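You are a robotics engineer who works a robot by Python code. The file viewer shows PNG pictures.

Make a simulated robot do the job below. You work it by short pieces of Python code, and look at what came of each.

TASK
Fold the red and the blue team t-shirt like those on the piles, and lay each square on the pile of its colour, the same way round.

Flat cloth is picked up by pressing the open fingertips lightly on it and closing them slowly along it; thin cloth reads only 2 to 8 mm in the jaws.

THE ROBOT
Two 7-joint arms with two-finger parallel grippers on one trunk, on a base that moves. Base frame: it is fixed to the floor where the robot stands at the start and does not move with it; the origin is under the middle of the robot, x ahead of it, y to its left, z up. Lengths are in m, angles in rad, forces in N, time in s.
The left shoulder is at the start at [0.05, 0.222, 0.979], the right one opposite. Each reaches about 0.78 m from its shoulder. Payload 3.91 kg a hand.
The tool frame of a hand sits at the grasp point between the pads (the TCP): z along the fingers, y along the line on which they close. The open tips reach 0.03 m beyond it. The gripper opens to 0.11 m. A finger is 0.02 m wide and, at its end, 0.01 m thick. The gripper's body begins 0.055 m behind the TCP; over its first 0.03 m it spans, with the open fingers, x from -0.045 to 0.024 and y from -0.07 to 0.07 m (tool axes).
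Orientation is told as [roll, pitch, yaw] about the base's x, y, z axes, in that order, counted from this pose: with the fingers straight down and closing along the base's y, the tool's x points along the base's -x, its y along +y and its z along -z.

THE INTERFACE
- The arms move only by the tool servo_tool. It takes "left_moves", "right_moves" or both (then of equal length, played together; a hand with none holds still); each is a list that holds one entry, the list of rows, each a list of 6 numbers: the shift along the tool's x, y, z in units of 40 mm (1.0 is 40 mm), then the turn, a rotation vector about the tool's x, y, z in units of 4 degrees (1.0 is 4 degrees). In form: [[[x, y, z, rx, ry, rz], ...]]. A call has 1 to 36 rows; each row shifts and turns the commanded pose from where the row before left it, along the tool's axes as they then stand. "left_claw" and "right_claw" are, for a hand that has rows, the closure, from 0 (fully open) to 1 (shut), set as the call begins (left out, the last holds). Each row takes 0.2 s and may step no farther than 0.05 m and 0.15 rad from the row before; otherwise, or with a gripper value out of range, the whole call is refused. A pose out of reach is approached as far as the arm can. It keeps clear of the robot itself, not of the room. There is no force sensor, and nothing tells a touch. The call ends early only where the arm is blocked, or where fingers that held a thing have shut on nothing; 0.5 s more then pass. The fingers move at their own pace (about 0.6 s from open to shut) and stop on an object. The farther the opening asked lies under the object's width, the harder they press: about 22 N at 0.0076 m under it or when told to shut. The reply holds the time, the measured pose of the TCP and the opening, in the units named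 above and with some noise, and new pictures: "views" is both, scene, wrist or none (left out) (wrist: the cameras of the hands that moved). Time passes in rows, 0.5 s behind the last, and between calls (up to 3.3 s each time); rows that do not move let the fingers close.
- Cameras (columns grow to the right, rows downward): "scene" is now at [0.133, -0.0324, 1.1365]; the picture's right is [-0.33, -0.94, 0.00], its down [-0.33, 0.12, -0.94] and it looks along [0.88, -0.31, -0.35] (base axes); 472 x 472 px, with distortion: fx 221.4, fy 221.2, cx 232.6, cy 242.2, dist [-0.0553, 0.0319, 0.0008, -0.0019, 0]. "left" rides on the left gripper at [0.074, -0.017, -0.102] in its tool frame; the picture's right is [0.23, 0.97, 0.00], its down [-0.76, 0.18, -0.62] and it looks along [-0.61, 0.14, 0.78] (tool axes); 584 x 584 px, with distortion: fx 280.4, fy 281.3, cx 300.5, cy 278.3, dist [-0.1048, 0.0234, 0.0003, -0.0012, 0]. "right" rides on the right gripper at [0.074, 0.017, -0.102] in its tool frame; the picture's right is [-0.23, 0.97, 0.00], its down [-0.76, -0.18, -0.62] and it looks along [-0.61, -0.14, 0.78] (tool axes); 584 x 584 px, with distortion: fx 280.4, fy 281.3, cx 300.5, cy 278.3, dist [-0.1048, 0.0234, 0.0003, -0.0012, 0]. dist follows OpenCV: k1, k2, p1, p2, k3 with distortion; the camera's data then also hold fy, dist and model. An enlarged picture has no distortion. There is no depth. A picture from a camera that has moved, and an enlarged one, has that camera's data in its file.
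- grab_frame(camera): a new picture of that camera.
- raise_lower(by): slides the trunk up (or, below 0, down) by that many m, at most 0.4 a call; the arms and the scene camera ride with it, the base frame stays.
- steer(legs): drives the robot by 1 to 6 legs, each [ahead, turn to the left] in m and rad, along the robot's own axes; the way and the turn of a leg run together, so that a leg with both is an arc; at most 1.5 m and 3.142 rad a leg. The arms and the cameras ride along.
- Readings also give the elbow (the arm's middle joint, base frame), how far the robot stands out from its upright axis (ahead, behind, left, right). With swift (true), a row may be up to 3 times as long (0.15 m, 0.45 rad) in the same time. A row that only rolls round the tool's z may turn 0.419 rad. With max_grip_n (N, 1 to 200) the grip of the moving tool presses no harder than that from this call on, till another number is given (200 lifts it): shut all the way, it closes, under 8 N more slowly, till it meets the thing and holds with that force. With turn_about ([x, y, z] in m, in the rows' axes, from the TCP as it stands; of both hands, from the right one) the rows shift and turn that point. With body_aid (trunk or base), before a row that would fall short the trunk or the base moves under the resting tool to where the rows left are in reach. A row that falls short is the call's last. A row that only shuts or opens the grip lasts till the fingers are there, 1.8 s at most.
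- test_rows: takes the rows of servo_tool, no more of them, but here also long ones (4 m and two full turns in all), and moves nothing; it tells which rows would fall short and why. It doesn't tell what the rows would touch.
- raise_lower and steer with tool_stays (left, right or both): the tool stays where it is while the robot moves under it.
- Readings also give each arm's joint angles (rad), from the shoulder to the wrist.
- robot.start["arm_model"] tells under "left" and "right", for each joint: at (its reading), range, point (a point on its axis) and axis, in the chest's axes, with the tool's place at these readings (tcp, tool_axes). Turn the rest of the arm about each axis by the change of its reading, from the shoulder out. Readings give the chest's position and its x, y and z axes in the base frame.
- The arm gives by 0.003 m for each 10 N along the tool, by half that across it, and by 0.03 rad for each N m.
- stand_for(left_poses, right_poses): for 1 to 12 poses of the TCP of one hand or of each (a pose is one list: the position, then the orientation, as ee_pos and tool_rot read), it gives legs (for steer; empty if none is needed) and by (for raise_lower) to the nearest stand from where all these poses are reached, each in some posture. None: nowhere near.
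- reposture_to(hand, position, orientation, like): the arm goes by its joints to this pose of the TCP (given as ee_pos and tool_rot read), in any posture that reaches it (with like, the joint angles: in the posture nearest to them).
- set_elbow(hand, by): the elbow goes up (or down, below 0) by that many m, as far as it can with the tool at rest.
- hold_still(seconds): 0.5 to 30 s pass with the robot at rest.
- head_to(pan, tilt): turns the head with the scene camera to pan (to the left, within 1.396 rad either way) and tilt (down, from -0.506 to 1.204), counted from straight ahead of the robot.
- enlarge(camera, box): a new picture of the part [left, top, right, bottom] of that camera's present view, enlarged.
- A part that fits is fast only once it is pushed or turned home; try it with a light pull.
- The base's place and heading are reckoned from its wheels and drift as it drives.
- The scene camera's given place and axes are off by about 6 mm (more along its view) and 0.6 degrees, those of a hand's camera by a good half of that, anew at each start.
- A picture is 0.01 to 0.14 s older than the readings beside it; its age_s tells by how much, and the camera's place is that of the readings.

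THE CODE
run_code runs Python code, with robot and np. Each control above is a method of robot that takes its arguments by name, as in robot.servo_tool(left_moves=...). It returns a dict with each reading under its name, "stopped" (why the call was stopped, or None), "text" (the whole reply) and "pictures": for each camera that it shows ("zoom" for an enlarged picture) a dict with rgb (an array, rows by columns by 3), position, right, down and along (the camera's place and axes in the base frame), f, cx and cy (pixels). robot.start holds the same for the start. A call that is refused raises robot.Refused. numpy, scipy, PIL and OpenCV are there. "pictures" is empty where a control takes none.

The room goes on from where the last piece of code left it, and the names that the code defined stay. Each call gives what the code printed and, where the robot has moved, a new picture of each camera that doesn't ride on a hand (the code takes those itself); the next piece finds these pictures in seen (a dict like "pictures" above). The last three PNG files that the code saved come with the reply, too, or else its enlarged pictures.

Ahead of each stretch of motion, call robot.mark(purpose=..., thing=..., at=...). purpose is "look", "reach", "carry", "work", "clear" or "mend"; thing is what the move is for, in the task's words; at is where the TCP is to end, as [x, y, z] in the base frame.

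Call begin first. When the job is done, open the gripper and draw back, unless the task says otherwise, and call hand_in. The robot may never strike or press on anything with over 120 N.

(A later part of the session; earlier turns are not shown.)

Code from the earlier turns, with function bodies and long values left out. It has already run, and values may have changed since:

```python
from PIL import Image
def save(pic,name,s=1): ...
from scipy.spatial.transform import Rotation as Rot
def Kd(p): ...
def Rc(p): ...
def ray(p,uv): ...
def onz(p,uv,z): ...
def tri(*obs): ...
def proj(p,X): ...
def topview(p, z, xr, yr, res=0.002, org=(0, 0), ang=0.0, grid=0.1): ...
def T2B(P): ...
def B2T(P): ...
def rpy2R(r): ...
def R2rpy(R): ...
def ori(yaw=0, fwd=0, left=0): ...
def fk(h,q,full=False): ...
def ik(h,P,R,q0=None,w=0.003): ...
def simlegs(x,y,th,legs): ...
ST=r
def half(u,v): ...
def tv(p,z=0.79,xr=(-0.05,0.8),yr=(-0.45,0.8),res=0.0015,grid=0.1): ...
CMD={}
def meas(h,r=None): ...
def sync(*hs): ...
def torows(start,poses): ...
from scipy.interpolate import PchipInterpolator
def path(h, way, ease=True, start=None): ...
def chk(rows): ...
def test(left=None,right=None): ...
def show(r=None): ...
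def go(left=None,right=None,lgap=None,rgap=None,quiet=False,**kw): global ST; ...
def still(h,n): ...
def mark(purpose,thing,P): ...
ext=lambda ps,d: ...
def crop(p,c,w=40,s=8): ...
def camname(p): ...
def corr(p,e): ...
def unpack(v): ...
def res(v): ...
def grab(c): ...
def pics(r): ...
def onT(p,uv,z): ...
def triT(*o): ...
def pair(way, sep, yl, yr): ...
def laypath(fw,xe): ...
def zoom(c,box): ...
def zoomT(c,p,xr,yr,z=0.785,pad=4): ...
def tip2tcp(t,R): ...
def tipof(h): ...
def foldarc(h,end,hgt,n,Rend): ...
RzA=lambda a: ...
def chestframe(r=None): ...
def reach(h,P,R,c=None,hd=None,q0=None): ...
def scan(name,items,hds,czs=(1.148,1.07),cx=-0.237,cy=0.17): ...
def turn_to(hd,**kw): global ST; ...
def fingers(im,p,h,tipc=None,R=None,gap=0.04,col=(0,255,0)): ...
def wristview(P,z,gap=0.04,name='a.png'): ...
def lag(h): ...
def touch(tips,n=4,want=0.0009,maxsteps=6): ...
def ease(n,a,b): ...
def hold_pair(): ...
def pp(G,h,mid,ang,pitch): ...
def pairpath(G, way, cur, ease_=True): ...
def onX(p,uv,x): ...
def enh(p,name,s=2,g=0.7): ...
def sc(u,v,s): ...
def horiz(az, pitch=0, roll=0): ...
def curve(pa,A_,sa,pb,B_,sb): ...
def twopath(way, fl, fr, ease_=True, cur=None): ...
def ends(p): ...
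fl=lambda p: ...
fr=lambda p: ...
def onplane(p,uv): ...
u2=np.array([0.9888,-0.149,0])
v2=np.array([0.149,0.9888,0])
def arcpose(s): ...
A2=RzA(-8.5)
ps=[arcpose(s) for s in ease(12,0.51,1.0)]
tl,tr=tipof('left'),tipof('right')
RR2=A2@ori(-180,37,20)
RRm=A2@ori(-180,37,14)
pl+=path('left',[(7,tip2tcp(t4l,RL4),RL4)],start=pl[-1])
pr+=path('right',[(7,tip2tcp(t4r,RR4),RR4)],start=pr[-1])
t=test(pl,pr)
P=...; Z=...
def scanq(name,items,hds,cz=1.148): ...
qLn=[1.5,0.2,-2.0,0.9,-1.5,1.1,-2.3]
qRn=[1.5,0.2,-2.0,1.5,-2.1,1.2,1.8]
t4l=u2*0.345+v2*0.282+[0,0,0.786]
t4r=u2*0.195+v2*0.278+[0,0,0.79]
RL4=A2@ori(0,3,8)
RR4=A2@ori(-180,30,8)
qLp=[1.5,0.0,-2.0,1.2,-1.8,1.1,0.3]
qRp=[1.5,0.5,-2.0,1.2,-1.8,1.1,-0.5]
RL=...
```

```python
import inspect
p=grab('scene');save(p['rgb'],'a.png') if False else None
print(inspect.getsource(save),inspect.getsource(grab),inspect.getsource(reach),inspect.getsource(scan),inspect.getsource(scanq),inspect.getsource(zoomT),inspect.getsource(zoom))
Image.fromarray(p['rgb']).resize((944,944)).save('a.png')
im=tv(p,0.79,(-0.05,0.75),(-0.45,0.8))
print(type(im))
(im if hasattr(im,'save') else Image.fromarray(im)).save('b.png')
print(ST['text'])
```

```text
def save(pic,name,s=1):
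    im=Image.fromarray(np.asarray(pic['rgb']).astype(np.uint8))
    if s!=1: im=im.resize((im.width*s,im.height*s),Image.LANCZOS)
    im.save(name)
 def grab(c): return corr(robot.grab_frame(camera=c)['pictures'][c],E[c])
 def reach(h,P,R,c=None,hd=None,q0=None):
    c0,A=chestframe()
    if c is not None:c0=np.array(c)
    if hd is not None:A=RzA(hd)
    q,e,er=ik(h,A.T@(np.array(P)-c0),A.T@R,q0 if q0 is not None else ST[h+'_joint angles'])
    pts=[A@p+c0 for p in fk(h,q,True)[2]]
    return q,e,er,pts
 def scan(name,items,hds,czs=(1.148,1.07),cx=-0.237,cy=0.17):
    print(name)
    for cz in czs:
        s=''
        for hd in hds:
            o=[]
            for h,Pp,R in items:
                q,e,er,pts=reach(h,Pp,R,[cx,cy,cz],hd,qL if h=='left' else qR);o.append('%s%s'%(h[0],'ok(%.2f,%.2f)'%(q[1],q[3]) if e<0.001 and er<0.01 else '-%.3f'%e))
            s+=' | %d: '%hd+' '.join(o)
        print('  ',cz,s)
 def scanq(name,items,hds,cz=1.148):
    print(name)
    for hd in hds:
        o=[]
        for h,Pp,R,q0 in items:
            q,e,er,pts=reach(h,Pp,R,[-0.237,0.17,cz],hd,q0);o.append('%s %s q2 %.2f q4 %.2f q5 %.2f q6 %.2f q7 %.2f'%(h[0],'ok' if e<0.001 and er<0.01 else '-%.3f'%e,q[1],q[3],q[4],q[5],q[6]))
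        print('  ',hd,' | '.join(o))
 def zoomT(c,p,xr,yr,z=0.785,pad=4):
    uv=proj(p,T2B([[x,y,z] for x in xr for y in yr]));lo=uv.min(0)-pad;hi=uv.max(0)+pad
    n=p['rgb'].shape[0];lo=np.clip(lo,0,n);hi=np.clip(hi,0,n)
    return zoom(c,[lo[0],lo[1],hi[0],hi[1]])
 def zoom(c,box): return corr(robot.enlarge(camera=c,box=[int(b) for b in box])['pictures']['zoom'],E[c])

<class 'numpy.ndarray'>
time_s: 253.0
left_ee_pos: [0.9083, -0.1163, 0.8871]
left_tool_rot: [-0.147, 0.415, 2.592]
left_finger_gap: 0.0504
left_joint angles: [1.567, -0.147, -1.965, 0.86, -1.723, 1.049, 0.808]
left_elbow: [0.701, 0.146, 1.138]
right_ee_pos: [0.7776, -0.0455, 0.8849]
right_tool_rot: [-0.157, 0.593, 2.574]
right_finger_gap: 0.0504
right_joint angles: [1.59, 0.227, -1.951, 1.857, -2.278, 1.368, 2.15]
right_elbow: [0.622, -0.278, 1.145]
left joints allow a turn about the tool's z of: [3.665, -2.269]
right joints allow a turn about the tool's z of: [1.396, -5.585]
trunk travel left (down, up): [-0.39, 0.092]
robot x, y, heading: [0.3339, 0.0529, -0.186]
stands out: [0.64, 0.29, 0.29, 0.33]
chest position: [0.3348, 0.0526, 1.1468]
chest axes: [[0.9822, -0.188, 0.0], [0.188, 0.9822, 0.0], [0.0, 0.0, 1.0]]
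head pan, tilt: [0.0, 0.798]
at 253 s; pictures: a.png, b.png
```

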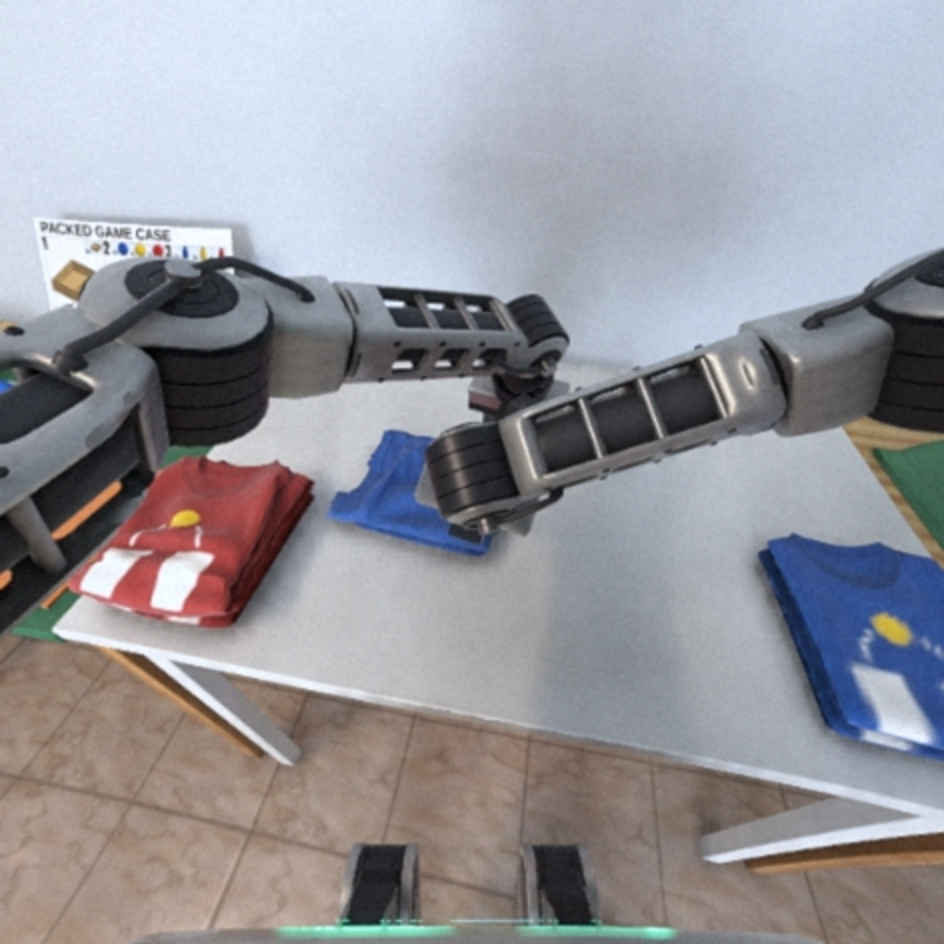

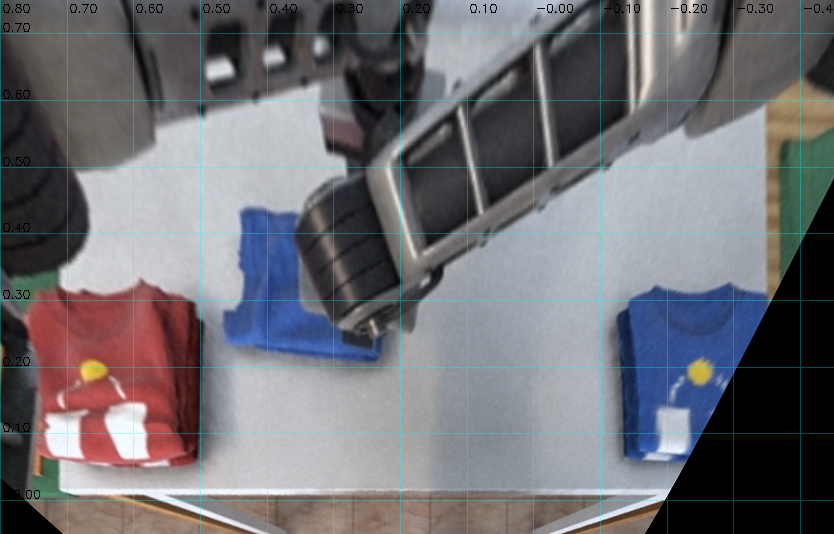

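```python
RL4=A2@ori(0,3,8);RR4=A2@ori(-180,30,8)
t4l=np.r_[u2[:2]*0.345+v2[:2]*0.282,0.785];t4r=np.r_[u2[:2]*0.195+v2[:2]*0.278,0.788]
print(t4l,t4r)
ql=ST['left_joint angles'];qr=ST['right_joint angles']
ql2=np.array(ql);ql2[6]-=np.pi*np.sign(1)
for sgn in (1,-1):
    ql2=np.array(ql);ql2[6]+=sgn*np.pi
    scanq('pick %d'%sgn,[('left',tip2tcp(t4l,RL4),RL4,ql2),('right',tip2tcp(t4r,RR4),RR4,qr)],[10,0,-10,-20,-30])
scanq('hover',[('left',CMD['left'][0],CMD['left'][1],ql),('right',CMD['right'][0],CMD['right'][1],qr)],[10,0,-10,-20,-30])
print([ (j['range']) for j in robot.start['arm_model']['left']['joints']] if 'joints' in robot.start['arm_model']['left'] else robot.start['arm_model']['left'])
```

```text
[0.3832 0.2274 0.785 ] [0.2342 0.2458 0.788 ]
pick 1
   10 l -0.034 q2 -0.38 q4 0.05 q5 -0.65 q6 1.12 q7 2.98 | r ok q2 0.18 q4 1.68 q5 -2.34 q6 1.22 q7 2.12
   0 l -0.020 q2 -0.22 q4 0.05 q5 -0.62 q6 1.21 q7 2.98 | r ok q2 -0.02 q4 1.51 q5 -2.30 q6 1.17 q7 1.98
   -10 l -0.024 q2 -0.05 q4 0.05 q5 -0.59 q6 1.30 q7 2.98 | r ok q2 -0.21 q4 1.34 q5 -2.26 q6 1.11 q7 1.83
   -20 l -0.039 q2 0.13 q4 0.05 q5 -0.56 q6 1.38 q7 2.98 | r ok q2 -0.38 q4 1.15 q5 -2.31 q6 1.11 q7 1.61
   -30 l -0.055 q2 0.32 q4 0.05 q5 -0.52 q6 1.46 q7 2.98 | r -0.022 q2 -0.38 q4 1.19 q5 -2.68 q6 1.16 q7 1.27
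pick -1
   10 l -0.031 q2 -0.38 q4 0.20 q5 -1.81 q6 1.19 q7 -2.83 | r ok q2 0.18 q4 1.68 q5 -2.34 q6 1.22 q7 2.12
   0 l -0.010 q2 -0.26 q4 0.14 q5 -1.56 q6 1.26 q7 -2.84 | r ok q2 -0.02 q4 1.51 q5 -2.30 q6 1.17 q7 1.98
   -10 l ok q2 0.15 q4 0.67 q5 -1.52 q6 1.25 q7 -2.56 | r ok q2 -0.21 q4 1.34 q5 -2.26 q6 1.11 q7 1.83
   -20 l ok q2 0.49 q4 1.04 q5 -1.52 q6 1.19 q7 -2.37 | r ok q2 -0.38 q4 1.15 q5 -2.31 q6 1.11 q7 1.61
   -30 l ok q2 0.79 q4 1.29 q5 -1.55 q6 1.14 q7 -2.25 | r -0.022 q2 -0.38 q4 1.19 q5 -2.68 q6 1.16 q7 1.27
hover
   10 l ok q2 -0.14 q4 0.87 q5 -1.73 q6 1.05 q7 0.81 | r ok q2 0.22 q4 1.85 q5 -2.28 q6 1.36 q7 2.15
   0 l ok q2 0.14 q4 1.17 q5 -1.79 q6 1.05 q7 1.02 | r ok q2 0.02 q4 1.69 q5 -2.26 q6 1.30 q7 2.02
   -10 l ok q2 0.41 q4 1.41 q5 -1.86 q6 1.07 q7 1.18 | r ok q2 -0.16 q4 1.53 q5 -2.23 q6 1.23 q7 1.89
   -20 l ok q2 0.69 q4 1.62 q5 -1.94 q6 1.10 q7 1.29 | r ok q2 -0.35 q4 1.37 q5 -2.21 q6 1.17 q7 1.75
   -30 l ok q2 0.99 q4 1.80 q5 -2.03 q6 1.17 q7 1.34 | r -0.015 q2 -0.38 q4 1.34 q5 -2.59 q6 1.30 q7 1.37
{'at': [2.47278, 0.21171, -2.13035, 1.14546, -0.66741, 1.71705, -2.39773], 'range': [[-1.15192, 2.96706], [-0.40143, 2.56563], [-2.56563, 2.56563], [0.03491, 2.51327], [-2.86234, 2.86234], [-2.00713, 2.00713], [-3.00197, 3.00197]], 'point': [[0.05, 0.1578, 0.0], [0.05, 0.2222, 0.0], [0.1041, 0.241, 0.0685], [0.2409, 0.2682, 0.2245], [0.3149, 0.2173, 0.2533], [0.4579, 0.0865, 0.2815], [0.4578, 0.0865, 0.2265]], 'axis': [[0.0, -1.0, 0.0], [-0.7846, 0.0, 0.62], [-0.6062, -0.2101, -0.7671], [0.5958, 0.519, -0.6129], [-0.7301, 0.6681, -0.1439], [0.6751, 0.7377, -0.0005], [0.0017, -0.0009, 1.0]], 'slides': [False, False, False, False, False, False, False], 'tcp': [0.4576, 0.0866, 0.0915], 'tool_axes': [[-1.0, -0.0027, 0.0017], [-0.0027, 1.0, 0.0009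], [-0.0017, 0.0009, -1.0]]}
at 253 s; pictures: none, as the robot has not moved
```

```python
mark('reach','blue t-shirt',t4l)
r=turn_to(-12,tool_stays='both');print(r['text'])
up=np.array([0,0,1.])
pl=path('left',[(23,tip2tcp(t4l+[0,-0.005,0.052],RL4),RL4)])
# explicit roll through yaw 90
tl0=tipof('left');tr0=tipof('right')
fl=lambda a:(a[:3],A2@ori(a[3],a[4],8))
fr=lambda a:(a[5:8],A2@ori(-180,a[8],8))
cur=np.r_[tl0,180,24,tr0,34]
pl,pr=twopath([(12,np.r_[t4l+[0.005,-0.01,0.075],90,12,t4r+[-0.012,-0.003,0.06],34]),(12,np.r_[t4l+[0,-0.003,0.035],0,3,t4r+[-0.003,-0.002,0.035],30])],fl,fr,cur=cur)
test(pl,pr)
```

```text
turned None hd -12.1 {'left': array([ 0.0003, -0.0007, -0.0002]), 'right': array([-0.0006,  0.    ,  0.0001])}
time_s: 257.2
left_ee_pos: [0.9089, -0.1175, 0.8869]
left_tool_rot: [-0.148, 0.421, 2.592]
left_finger_gap: 0.0504
left_joint angles: [1.723, 0.464, -2.103, 1.463, -1.862, 1.063, 1.213]
left_elbow: [0.791, 0.159, 1.177]
right_ee_pos: [0.7771, -0.0448, 0.8847]
right_tool_rot: [-0.155, 0.59, 2.574]
right_finger_gap: 0.0504
right_joint angles: [1.543, -0.208, -1.897, 1.496, -2.218, 1.222, 1.866]
right_elbow: [0.538, -0.252, 1.132]
trunk travel left (down, up): [-0.388, 0.094]
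robot x, y, heading: [0.3335, 0.0509, -0.582]
stands out: [0.62, 0.29, 0.41, 0.29]
chest position: [0.3349, 0.0526, 1.1461]
chest axes: [[0.8348, -0.5506, 0.0], [0.5506, 0.8348, 0.0], [0.0, 0.0, 1.0]]
head pan, tilt: [0.0, 0.798]
left 24 (np.float64(0.005), np.float64(0.139))
right 24 (np.float64(0.003), np.float64(0.009))
every row is in reach
at 257 s; pictures: scene
```

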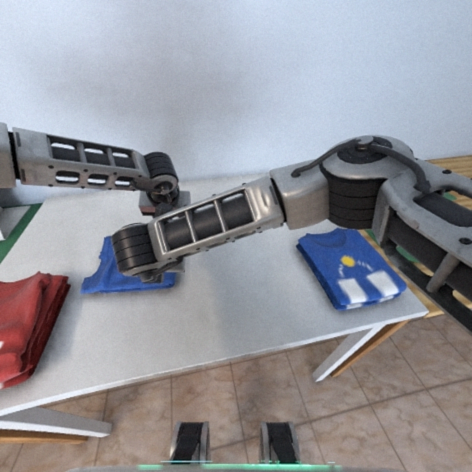

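```python
p=grab('scene');zb=zoomT('scene',p,(0.0,0.36),(-0.38,-0.06),0.81)
save(zb,'a.png')
Image.fromarray(tv(zb,0.818,(0.0,0.36),(-0.38,-0.06),0.0005,0.02)).save('b.png')
print(zb['rgb'].shape)
```

```text
(472, 472, 3)
at 257 s; pictures: a.png, b.png
```

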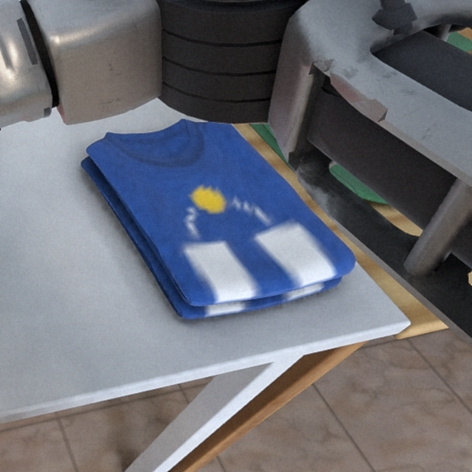

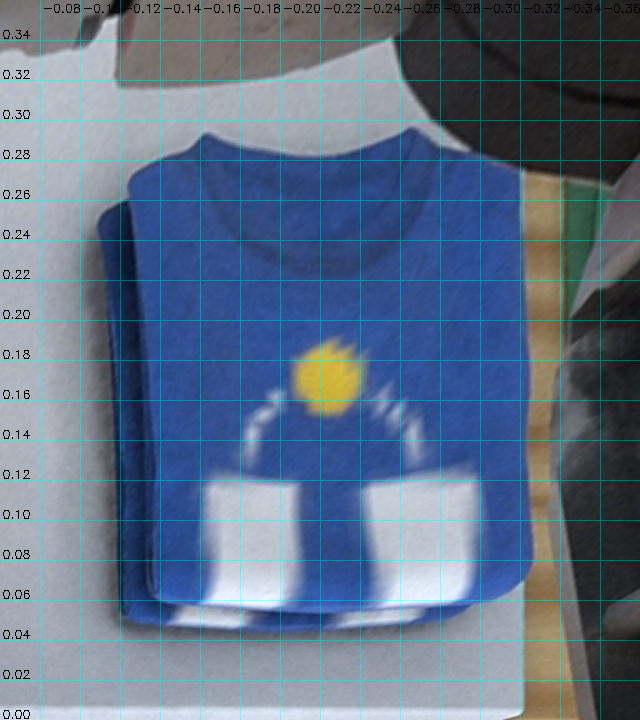

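```python
mark('reach','blue t-shirt',t4l)
r=go(pl,pr,0.05,0.05,views='wrist');P=pics(r)
wristview(P,0.79,0.05,'a.png')
print(tipof('left'),tipof('right'))
ims=[tv(P[h],0.795,(0.15,0.47),(0.15,0.5),0.0006,0.02) for h in ('left','right')]
Image.fromarray(np.hstack(ims)).save('b.png')
```

```text
left T [0.3808 0.2209 0.8495] err mm [-0.1  0.4 -0.2] rot err 0.004 gap 0.0504 q [1.525, 0.265, -1.955, 0.852, -1.484, 1.285, -2.475]
right T [0.2157 0.2419 0.8484] err mm [-0.2 -0.2 -0.3] rot err 0.003 gap 0.0504 q [1.461, -0.225, -1.923, 1.391, -2.204, 1.15, 1.799]
t 262.5 stopped None chest [-0.2368  0.1701  1.1461] hd -0.212
[0.3832 0.2244 0.82  ] [0.2312 0.2438 0.823 ]
at 262 s; pictures: scene, a.png, b.png
```

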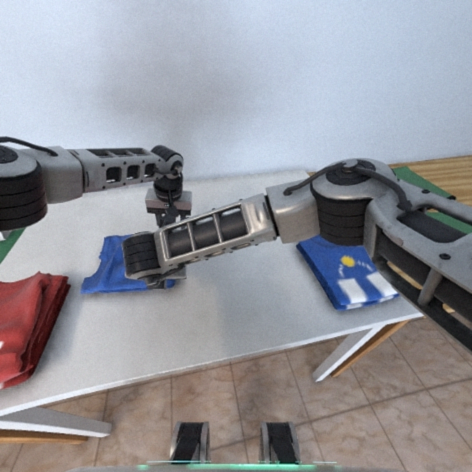

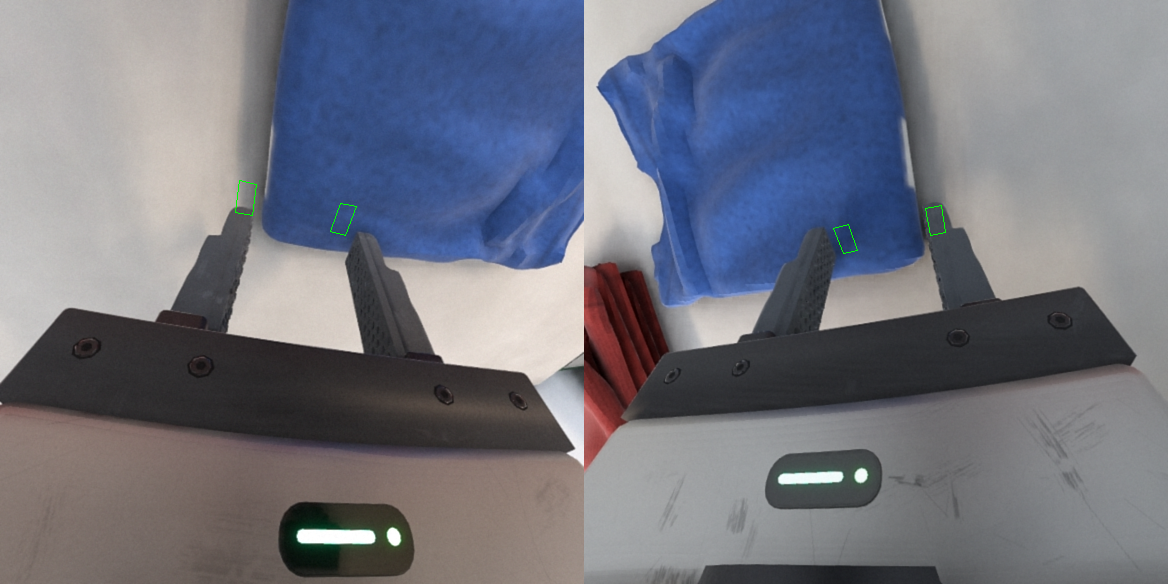

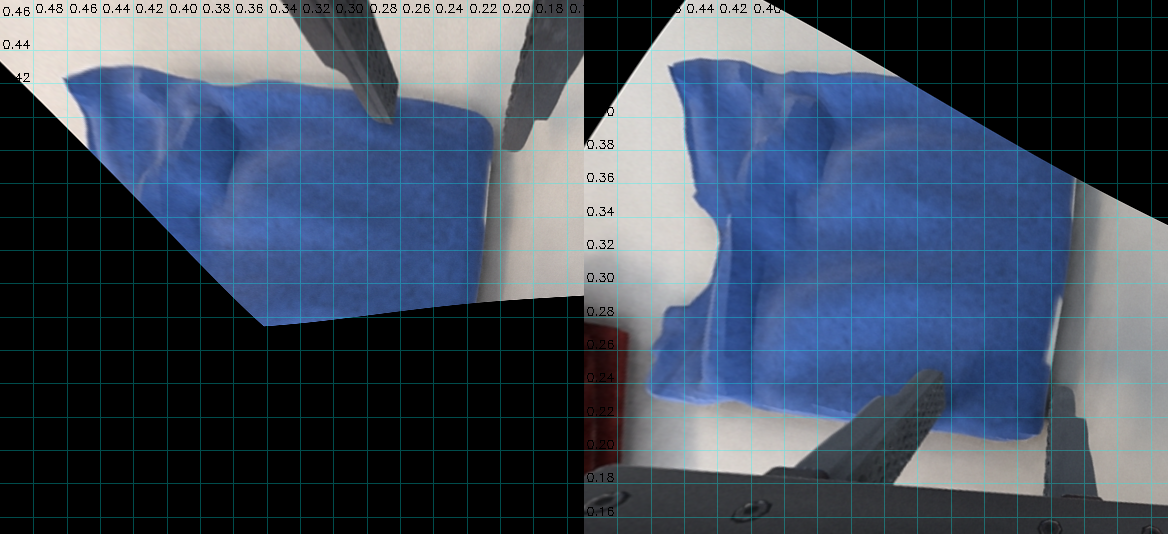

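```python
r=touch({'left':t4l+[0,-0.001,0.0025],'right':t4r+[0,-0.001,0.0025]},want=0.0006)
P={h:grab(h) for h in ('left','right')};wristview(P,0.785,0.05,'a.png');print(tipof('left'),tipof('right'))
```

```text
{'left': (np.float64(0.7875), np.float64(0.3)), 'right': (np.float64(0.7905), np.float64(0.1))}
{'left': (np.float64(0.7855), np.float64(0.8)), 'right': (np.float64(0.7885), np.float64(0.9))}
[0.3832 0.2264 0.7855] [0.2342 0.2448 0.7885]
at 264 s; pictures: scene, a.png
```

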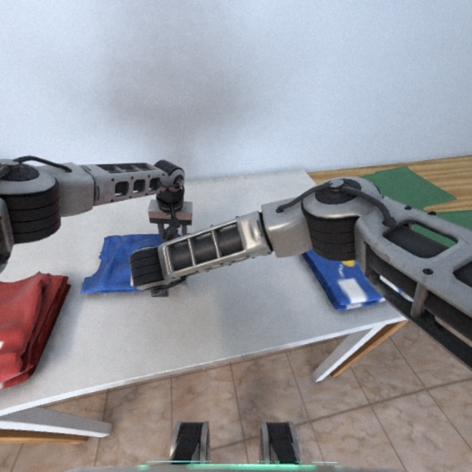

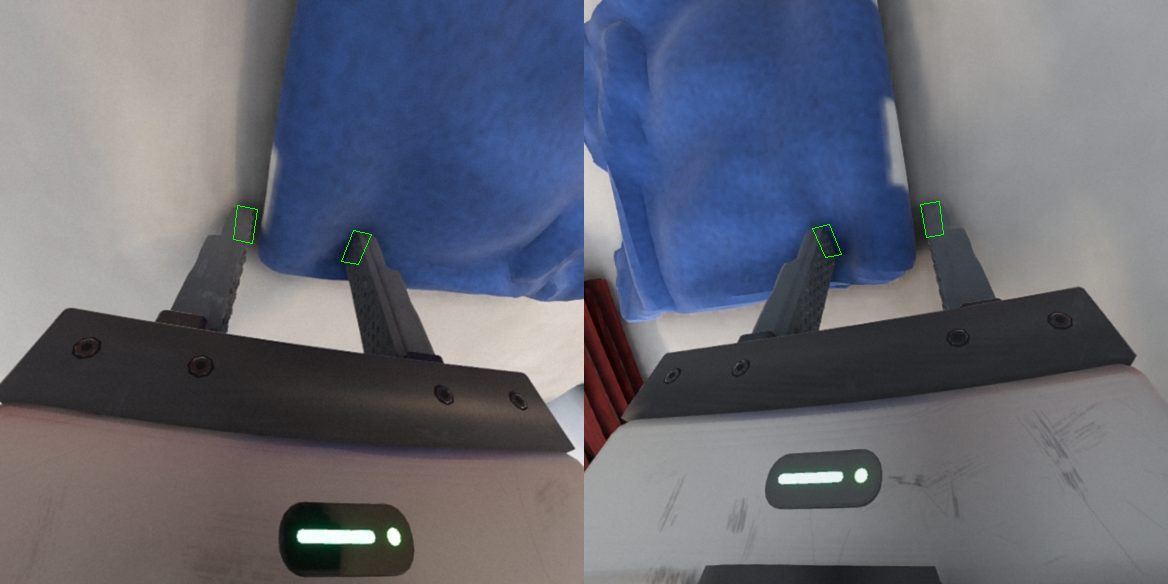

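```python
r=go(still('left',13),still('right',13),0,0,max_grip_n=7,views='wrist');P=pics(r)
Image.fromarray(np.hstack([P['left']['rgb'],P['right']['rgb']])).save('a.png')
```

```text
left T [0.3804 0.223  0.8166] err mm [-0.6  0.5  1.4] rot err 0.006 gap 0.0106 q [1.471, 0.225, -2.011, 0.78, -1.459, 1.22, -2.496]
right T [0.2193 0.2434 0.8168] err mm [0.4 0.3 2.6] rot err 0.006 gap 0.0139 q [1.389, -0.246, -1.963, 1.309, -2.25, 1.096, 1.789]
t 270.4 stopped None chest [-0.2375  0.1702  1.146 ] hd -0.212
at 270 s; pictures: scene, a.png
```

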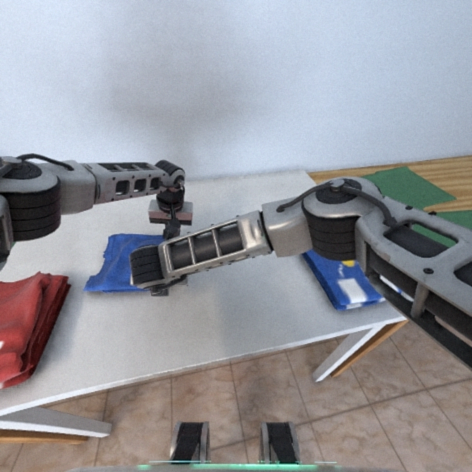

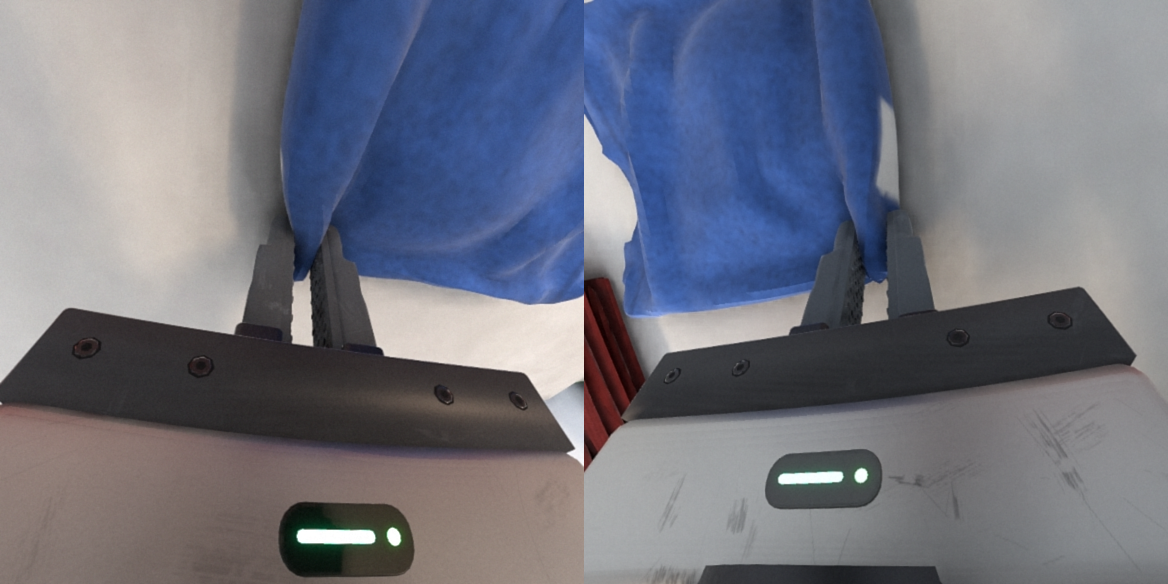

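```python
G=hold_pair();m0=G['m'].copy();print(m0,G['ax'],np.degrees(np.arctan2(G['ax'][1],G['ax'][0])),G['off'])
ANG=90+2-np.degrees(np.arctan2(G['ax'][1],G['ax'][0]));print(ANG)
qlq=ST['left_joint angles'];qrq=ST['right_joint angles']
def chain(poses,hd,cz=1.146,ql=None,qr=None):
    q={'left':qlq if ql is None else ql,'right':qrq if qr is None else qr};out=[]
    for nm,mid,ang,pit in poses:
        s='%-6s'%nm
        for h in ('left','right'):
            P_,R_=pp(G,h,mid,ang,pit);qq,e,er,pts=reach(h,P_,R_,[-0.237,0.17,cz],hd,q[h]);q[h]=qq
            s+=' | %s %s %s'%(h[0],'ok    ' if e<0.001 and er<0.01 else '-%.3f'%e,np.round(qq,2))
        print(s)
    return q
lift=[('l1',m0+v2*0.025+[0,0,.09],0,0),('l2',m0+v2*0.09+[0,0,.22],5,-8),('l3',[0.32,0.27,1.07],30,-20),('l4',[0.33,0.15,1.08],60,-35),('l5',[0.35,0.0,1.08],85,-50)]
lay=[('far',[0.34,-0.222,1.02],ANG,-58),('far2',[0.335,-0.222,0.99],ANG,-58),('m',[0.27,-0.223,0.977],ANG,-58),('m2',[0.19,-0.225,0.927],ANG,-55),('n',[0.122,-0.227,0.863],ANG,-48),('end',[0.092,-0.228,0.833],ANG,-43),('out',[0.03,-0.228,0.84],ANG,-43),('up',[0.02,-0.228,0.96],ANG,-23)]
print(v2)
q=chain(lift,-12)
for hd in (-20,-30,-38):
    print(hd);chain(lay,hd,ql=q['left'],qr=q['right'])
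```

```text
[0.3087 0.2356 0.787 ] [ 0.9925 -0.1226  0.    ] -7.041771665728001 {'left': array([ 0.0745, -0.0092, -0.0015]), 'right': array([-0.0745,  0.0092,  0.0015])}
99.041771665728
[0.149  0.9888 0.    ]
l1     | l ok     [ 1.66  0.35 -1.98  0.96 -1.43  1.35 -2.5 ] | r ok     [ 1.54 -0.28 -1.81  1.34 -2.1   1.23  1.72]
l2     | l ok     [ 1.87  0.57 -1.89  0.98 -1.31  1.53 -2.61] | r -0.021 [ 1.75 -0.38 -1.57  1.2  -1.92  1.39  1.42]
l3     | l ok     [ 1.97  0.65 -1.84  1.09 -1.22  1.5  -2.13] | r ok     [ 1.88 -0.19 -1.52  1.35 -1.81  1.47  0.88]
l4     | l ok     [ 2.03  0.64 -1.85  1.46 -1.43  1.2  -1.21] | r ok     [ 1.84  0.36 -1.55  1.72 -1.86  1.23  0.17]
l5     | l ok     [ 2.02  0.21 -1.89  1.42 -1.82  1.22 -0.29] | r ok     [ 1.64  0.79 -1.41  1.59 -1.61  0.91 -0.95]
-20
far    | l -0.018 [ 1.6  -0.38 -1.58  0.67 -2.41  1.44 -0.12] | r ok     [ 1.49  0.42 -1.    0.28 -1.17  1.31 -2.49]
far2   | l -0.017 [ 1.53 -0.38 -1.57  0.68 -2.48  1.44 -0.08] | r ok     [ 1.42  0.45 -0.99  0.33 -1.16  1.28 -2.51]
m      | l -0.014 [ 1.49 -0.38 -1.57  0.89 -2.51  1.61  0.05] | r ok     [ 1.2   0.8  -0.98  0.98 -1.12  1.14 -2.29]
m2     | l -0.019 [ 1.35 -0.38 -1.57  1.1  -2.57  1.74  0.2 ] | r ok     [ 0.98  1.06 -0.97  1.3  -1.03  1.04 -2.29]
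n      | l -0.027 [ 1.17 -0.38 -1.57  1.2  -2.62  1.75  0.29] | r ok     [ 0.82  1.2  -1.01  1.41 -0.97  0.99 -2.33]
end    | l -0.029 [ 1.09 -0.38 -1.57  1.21 -2.61  1.72  0.31] | r ok     [ 0.77  1.23 -1.05  1.43 -0.98  1.   -2.33]
out    | l -0.042 [ 1.01 -0.38 -1.57  1.38 -2.66  1.81  0.39] | r ok     [ 0.67  1.45 -1.07  1.61 -0.82  0.91 -2.45]
up     | l -0.028 [ 1.67 -0.38 -1.57  1.31 -1.68  1.6   0.47] | r ok     [ 1.05  1.39 -0.97  1.62 -1.09  1.52 -1.83]
-30
far    | l ok     [ 1.79 -0.27 -2.03  0.72 -1.92  1.43  0.03] | r -0.020 [ 1.52  0.16 -1.    0.14 -1.19  1.23 -2.54]
far2   | l ok     [ 1.74 -0.27 -2.06  0.74 -1.95  1.41  0.09] | r -0.018 [ 1.48  0.16 -1.    0.14 -1.18  1.21 -2.59]
m      | l ok     [ 1.78 -0.29 -2.05  0.97 -1.94  1.52  0.29] | r ok     [ 1.33  0.43 -1.01  0.61 -1.17  1.24 -2.43]
m2     | l ok     [ 1.72 -0.37 -2.04  1.09 -1.92  1.59  0.48] | r ok     [ 1.11  0.73 -1.01  1.08 -1.14  1.14 -2.31]
n      | l ok     [ 1.38 -0.38 -1.78  1.08 -2.25  1.75  0.48] | r ok     [ 0.97  0.89 -1.04  1.23 -1.13  1.12 -2.3 ]
end    | l -0.002 [ 1.16 -0.38 -1.59  1.07 -2.5   1.82  0.4 ] | r ok     [ 0.93  0.93 -1.07  1.26 -1.15  1.13 -2.28]
out    | l -0.016 [ 1.09 -0.38 -1.57  1.26 -2.55  1.92  0.5 ] | r ok     [ 0.83  1.14 -1.05  1.47 -1.07  1.08 -2.31]
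up     | l ok     [ 1.52 -0.38 -1.43  1.2  -1.88  1.88  0.49] | r ok     [ 1.23  1.07 -1.09  1.46 -1.18  1.6  -1.82]
-38
far    | l ok     [ 1.85 -0.03 -2.06  1.01 -1.92  1.49  0.18] | r -0.038 [ 1.52 -0.   -1.01  0.14 -1.2   1.13 -2.53]
far2   | l ok     [ 1.81 -0.04 -2.09  1.02 -1.95  1.47  0.24] | r -0.036 [ 1.48 -0.   -1.01  0.14 -1.19  1.12 -2.57]
m      | l ok     [ 1.82 -0.08 -2.07  1.19 -1.93  1.57  0.41] | r -0.007 [ 1.46  0.07 -1.    0.14 -1.17  1.29 -2.64]
m2     | l ok     [ 1.75 -0.19 -2.05  1.27 -1.91  1.63  0.6 ] | r ok     [ 1.21  0.46 -1.04  0.83 -1.18  1.22 -2.4 ]
n      | l ok     [ 1.62 -0.28 -2.05  1.25 -1.89  1.61  0.7 ] | r ok     [ 1.07  0.63 -1.08  1.04 -1.19  1.2  -2.34]
end    | l ok     [ 1.55 -0.3  -2.04  1.22 -1.87  1.57  0.72] | r ok     [ 1.03  0.68 -1.11  1.07 -1.21  1.21 -2.32]
out    | l ok     [ 1.43 -0.38 -1.89  1.23 -2.    1.75  0.78] | r ok     [ 0.94  0.9  -1.08  1.33 -1.17  1.18 -2.29]
up     | l ok     [ 1.6  -0.2  -1.51  1.35 -1.73  1.83  0.64] | r ok     [ 1.32  0.82 -1.16  1.3  -1.22  1.63 -1.86]
at 270 s; pictures: none, as the robot has not moved
```

```python
def pp2(G,h,mid,ang,pitch,tw=0):
    # tw: twist about the closing direction (deg), positive leans the fingers toward the right hand's side
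    n=np.cross([0,0,1.],G['ax'])
    R=RzA(ang)@Rot.from_rotvec(G['ax']*np.radians(pitch)).as_matrix()@Rot.from_rotvec(n*np.radians(tw)).as_matrix()@G['R'][h]
    return tip2tcp(np.array(mid,float)+RzA(ang)@G['off'][h],R),R
def chain(poses,hd,cz=1.146,ql=None,qr=None,tw=(0,0),c=(-0.237,0.17)):
    q={'left':qlq if ql is None else ql,'right':qrq if qr is None else qr};out=[]
    for nm,mid,ang,pit in poses:
        s='%-6s'%nm
        for h,t in zip(('left','right'),tw):
            P_,R_=pp2(G,h,mid,ang,pit,t);qq,e,er,pts=reach(h,P_,R_,[c[0],c[1],cz],hd,q[h]);q[h]=qq
            s+=' | %s %s %s'%(h[0],'ok    ' if e<0.001 and er<0.01 else '-%.3f'%e,np.round(qq,2))
        print(s)
    return q
print(pp2(G,'right',m0,0,0,10)[1][:,2],G['R']['right'][:,2])
lay=[('far',[0.32,-0.222,1.03],ANG,-62),('far2',[0.318,-0.222,0.995],ANG,-62),('m',[0.26,-0.223,0.977],ANG,-60),('m2',[0.19,-0.225,0.927],ANG,-55),('n',[0.122,-0.227,0.863],ANG,-48),('end',[0.092,-0.228,0.833],ANG,-43),('out',[0.04,-0.228,0.84],ANG,-43)]
for hd,tw in ((-30,(0,0)),(-31,(3,5)),(-33,(4,8))):
    print(hd,tw);chain(lay,hd,ql=q['left'],qr=q['right'],tw=tw)
```

```text
[ 0.3573  0.0769 -0.9308] [ 0.5125  0.0578 -0.8567]
-30 (0, 0)
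far    | l ok     [ 1.83 -0.27 -2.05  0.85 -1.95  1.48  0.14] | r -0.008 [ 1.52  0.19 -0.97  0.16 -1.16  1.27 -2.6 ]
far2   | l ok     [ 1.77 -0.28 -2.09  0.85 -1.98  1.46  0.2 ] | r -0.007 [ 1.47  0.18 -0.96  0.14 -1.15  1.25 -2.66]
m      | l ok     [ 1.78 -0.3  -2.06  1.01 -1.96  1.54  0.34] | r ok     [ 1.28  0.5  -0.98  0.74 -1.16  1.2  -2.41]
m2     | l ok     [ 1.71 -0.37 -2.04  1.09 -1.92  1.59  0.48] | r ok     [ 1.11  0.73 -1.    1.08 -1.15  1.15 -2.31]
n      | l ok     [ 1.38 -0.38 -1.78  1.08 -2.25  1.75  0.48] | r ok     [ 0.97  0.88 -1.04  1.23 -1.14  1.12 -2.3 ]
end    | l -0.002 [ 1.16 -0.38 -1.59  1.07 -2.5   1.82  0.4 ] | r ok     [ 0.93  0.93 -1.07  1.26 -1.15  1.13 -2.28]
out    | l -0.013 [ 1.1  -0.38 -1.57  1.23 -2.54  1.91  0.49] | r ok     [ 0.84  1.11 -1.05  1.44 -1.09  1.09 -2.3 ]
-31 (3, 5)
far    | l ok     [ 1.86 -0.19 -2.05  0.98 -1.98  1.45  0.2 ] | r -0.001 [ 1.5   0.2  -1.    0.26 -1.19  1.2  -2.51]
far2   | l ok     [ 1.8  -0.2  -2.08  0.98 -2.01  1.43  0.25] | r ok     [ 1.47  0.17 -0.98  0.17 -1.18  1.19 -2.61]
m      | l ok     [ 1.81 -0.24 -2.06  1.12 -1.98  1.52  0.38] | r ok     [ 1.26  0.54 -1.03  0.88 -1.21  1.08 -2.29]
m2     | l ok     [ 1.73 -0.31 -2.04  1.19 -1.95  1.56  0.53] | r ok     [ 1.12  0.76 -1.05  1.18 -1.21  1.04 -2.21]
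n      | l ok     [ 1.58 -0.38 -2.01  1.18 -1.97  1.57  0.62] | r ok     [ 0.99  0.91 -1.09  1.33 -1.2   1.02 -2.2 ]
end    | l ok     [ 1.44 -0.38 -1.93  1.15 -2.07  1.6   0.61] | r ok     [ 0.95  0.95 -1.12  1.35 -1.22  1.03 -2.18]
out    | l -0.005 [ 1.11 -0.38 -1.58  1.23 -2.55  1.9   0.5 ] | r ok     [ 0.88  1.13 -1.11  1.53 -1.16  0.99 -2.2 ]
-33 (4, 8)
far    | l ok     [ 1.88 -0.12 -2.05  1.07 -1.99  1.46  0.23] | r ok     [ 1.5   0.18 -1.03  0.32 -1.22  1.13 -2.45]
far2   | l ok     [ 1.82 -0.13 -2.09  1.07 -2.02  1.44  0.29] | r ok     [ 1.44  0.17 -1.01  0.3  -1.21  1.11 -2.51]
m      | l ok     [ 1.82 -0.17 -2.06  1.19 -1.99  1.52  0.42] | r ok     [ 1.28  0.51 -1.06  0.91 -1.25  1.02 -2.23]
m2     | l ok     [ 1.74 -0.25 -2.04  1.26 -1.96  1.56  0.56] | r ok     [ 1.15  0.73 -1.09  1.2  -1.26  0.99 -2.15]
n      | l ok     [ 1.61 -0.34 -2.04  1.24 -1.94  1.55  0.67] | r ok     [ 1.03  0.88 -1.14  1.35 -1.26  0.97 -2.13]
end    | l ok     [ 1.54 -0.37 -2.03  1.22 -1.93  1.51  0.69] | r ok     [ 0.99  0.92 -1.17  1.38 -1.28  0.99 -2.12]
out    | l ok     [ 1.29 -0.38 -1.76  1.24 -2.27  1.8   0.65] | r ok     [ 0.93  1.1  -1.15  1.55 -1.23  0.95 -2.13]
at 270 s; pictures: none, as the robot has not moved
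```

```python
def pairpath2(G,way,cur,ease_=True):
    # way: (rows, mid, ang, pitch, twl, twr)
    ts=np.r_[0,np.cumsum([w[0] for w in way])].astype(float);n=int(ts[-1])
    V=np.array([np.r_[cur[0],cur[1:]]]+[np.r_[w[1],w[2:]] for w in way]);f=PchipInterpolator(ts,V)
    t=np.minimum(ease(n,0,ts[-1]) if ease_ else np.arange(1,n+1),ts[-1])
    return [[pp2(G,h,f(x)[:3],f(x)[3],f(x)[4],f(x)[5+i]) for x in t] for i,h in enumerate(('left','right'))]
c=np.array([-0.237,0.17,0]);DH=21
mfar=np.array([0.30,-0.215,1.07]);mpre=c+RzA(DH)@(mfar-c);print(mpre)
way=[(4,m0+v2*0.02+[0,0,.085],0,0,0,0),(5,m0+v2*0.06+[0,0,.21],8,-8,0,0),(5,[0.325,0.26,1.075],33,-20,1,2),(5,[0.345,0.16,1.08],64,-35,2,4),(5,[0.37,0.06,1.075],95,-48,3,6),(5,mpre,ANG+DH,-56,4,8)]
pl,pr=pairpath2(G,way,(m0,0,0,0,0));test(pl,pr);
for k in range(0,len(pl),3):
    print(k,pl[k][0].round(3),pr[k][0].round(3))
```

```text
[0.4023 0.003  1.07  ]
left 29 (np.float64(0.031), np.float64(0.127))
right 29 (np.float64(0.032), np.float64(0.125))
every row is in reach
0 [0.381 0.225 0.825] [0.219 0.245 0.824]
3 [0.384 0.24  0.892] [0.222 0.261 0.891]
6 [0.388 0.274 0.971] [0.225 0.286 0.97 ]
9 [0.392 0.299 1.042] [0.229 0.289 1.041]
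12 [0.391 0.3   1.096] [0.237 0.244 1.096]
15 [0.384 0.279 1.105] [0.257 0.177 1.105]
18 [0.373 0.227 1.105] [0.288 0.089 1.105]
21 [0.359 0.167 1.1  ] [0.326 0.008 1.101]
24 [0.351 0.114 1.094] [ 0.368 -0.048  1.095]
27 [0.351 0.07  1.089] [ 0.41  -0.081  1.091]
at 270 s; pictures: scene
```

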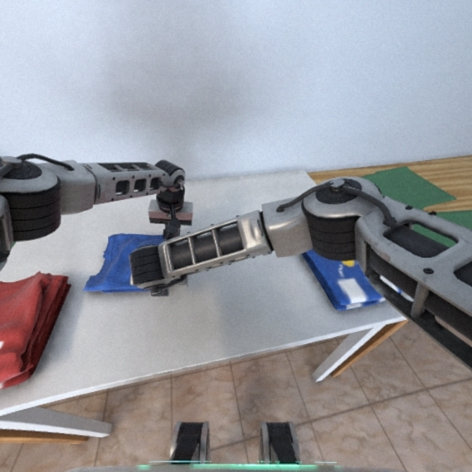

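```python
mark('carry','blue t-shirt',[0.07,-0.226,0.857])
r=go(pl,pr,0,0,max_grip_n=22,views='both');P=pics(r)
Image.fromarray(np.hstack([P['left']['rgb'],P['right']['rgb']])).save('a.png')
p=grab('scene');z=zoom('scene',[120,80,360,320]);save(z,'b.png',2)
```

```text
left T [0.3517 0.063  1.0877] err mm [-0.6 -0.7 -0.8] rot err 0.003 gap 0.0058 q [2.018, -0.103, -2.058, 1.107, -1.768, 1.461, 0.176]
right T [ 0.4163 -0.0839  1.0897] err mm [-0.6  0.7 -0.2] rot err 0.003 gap 0.0077 q [1.588, 0.251, -1.189, 0.468, -1.176, 1.21, -2.232]
t 276.7 stopped None chest [-0.2369  0.17    1.1468] hd -0.212
at 277 s; pictures: scene, a.png, b.png
```

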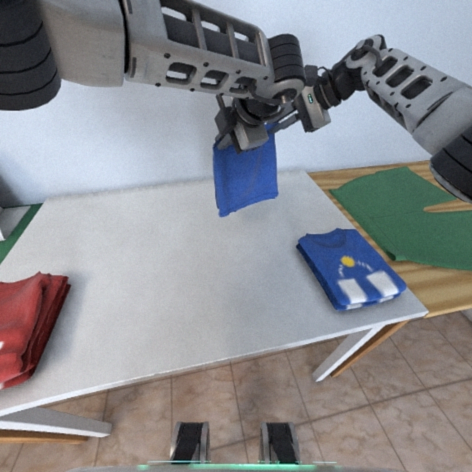

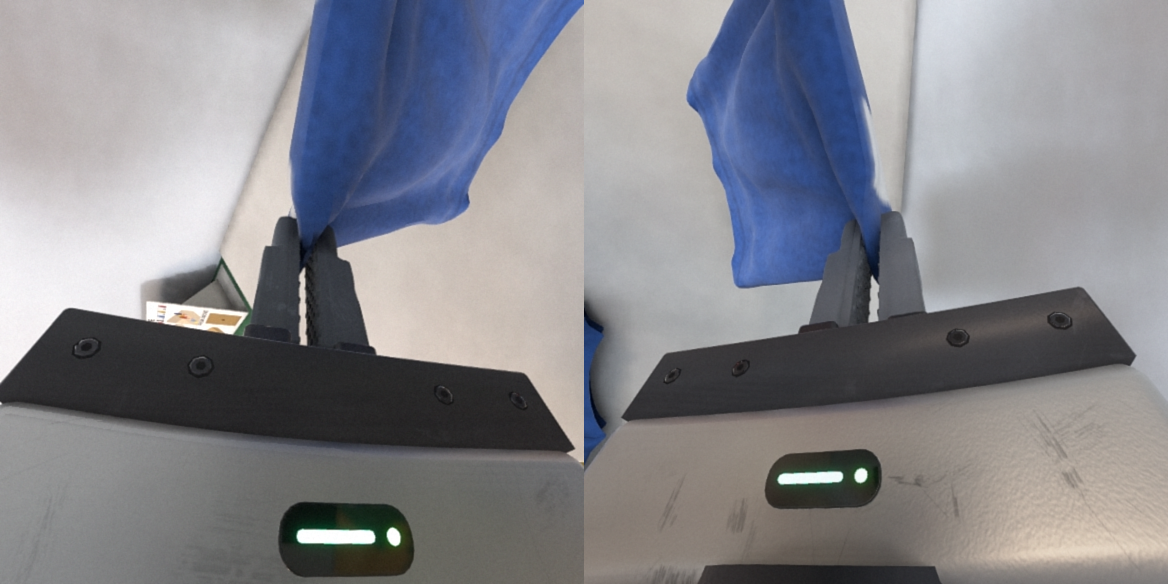

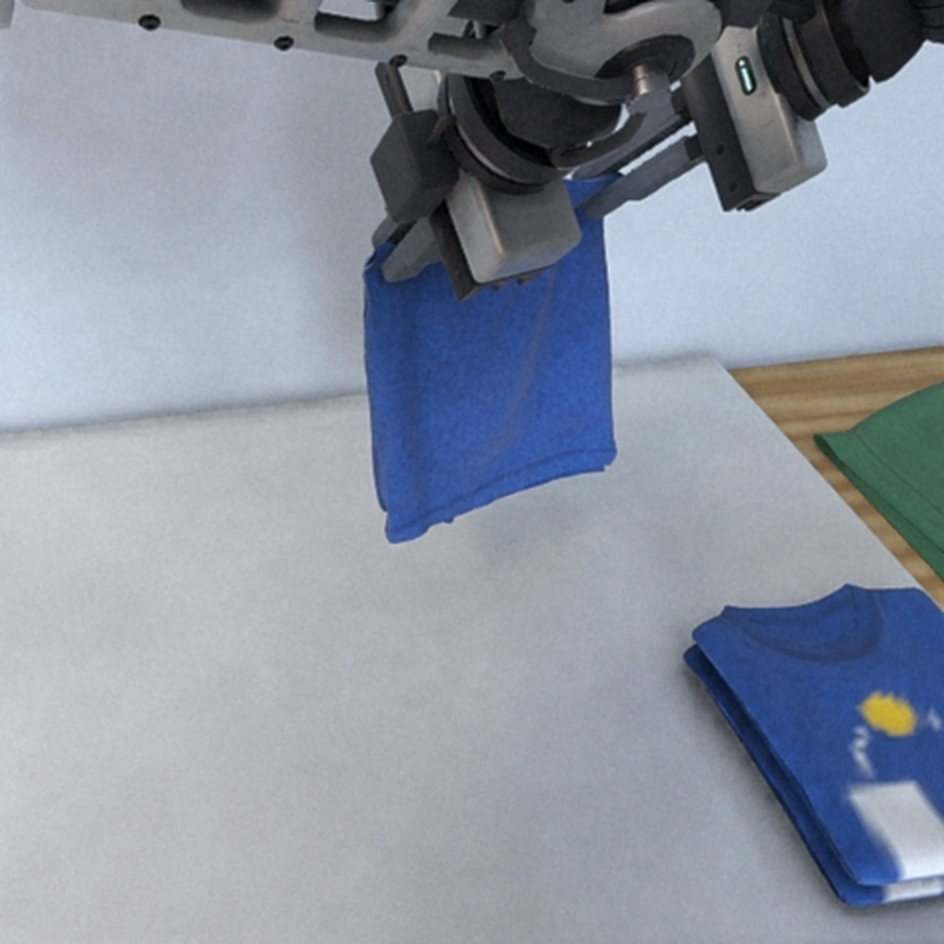

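```python
print('L bottom',triT((z,(194,270)),(P['left'],(469,208)),(P['right'],(688-584,97))))
print('L bottom',triT((z,(194,270)),(P['left'],(469,208))))
print('R bottom',triT((z,(307,230)),(P['right'],(735-584,286))))
print(tipof('left'),tipof('right'))
```

```text
L bottom (array([0.3535, 0.0729, 0.8674]), [0.0148, 0.0099, 0.0049])
L bottom (array([0.3542, 0.0748, 0.8692]), [0.0124, 0.0124])
R bottom (array([ 0.4082, -0.1082,  0.8807]), [0.0027, 0.0027])
[0.373  0.0721 1.0685] [ 0.4316 -0.066   1.0715]
at 277 s; pictures: none, as the robot has not moved
```

```python
oldC={h:CMD[h] for h in CMD}
r=turn_to(-33)
print(r['text'])
G2=hold_pair();print(G2['m'],np.degrees(np.arctan2(G2['ax'][1],G2['ax'][0])))
P={h:grab(h) for h in ('left','right')}
Image.fromarray(np.hstack([P['left']['rgb'],P['right']['rgb']])).save('a.png')
p=grab('scene');z=zoom('scene',[120,110,370,360]);save(z,'b.png',2)
Image.fromarray(tv(z,0.818,(0.0,0.36),(-0.38,-0.06),0.0005,0.02)).save('c.png')
```

```text
turned None hd -33.5 {'left': array([-0.0786, -0.2068, -0.0004]), 'right': array([-0.1368, -0.2189, -0.0008])}
time_s: 282.6
left_ee_pos: [0.6976, -0.424, 1.0881]
left_tool_rot: [-0.841, -0.016, 1.201]
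left_finger_gap: 0.0058
left_joint angles: [2.018, -0.103, -2.056, 1.105, -1.768, 1.459, 0.175]
left_elbow: [0.662, -0.107, 1.266]
right_ee_pos: [0.6455, -0.5759, 1.0891]
right_tool_rot: [0.88, 0.257, -1.623]
right_finger_gap: 0.0077
right_joint angles: [1.59, 0.25, -1.189, 0.464, -1.176, 1.211, -2.236]
right_elbow: [0.306, -0.388, 1.16]
trunk travel left (down, up): [-0.389, 0.094]
robot x, y, heading: [0.3369, 0.0543, -0.955]
stands out: [0.72, 0.29, 0.29, 0.34]
chest position: [0.3348, 0.0524, 1.1468]
chest axes: [[0.5785, -0.8156, -0.0001], [0.8156, 0.5785, 0.0001], [0.0, -0.0002, 1.0]]
head pan, tilt: [0.0, 0.798]
[ 0.2983 -0.2172  1.0694] 91.70826112913554
at 284 s; pictures: scene, a.png, b.png, c.png
```

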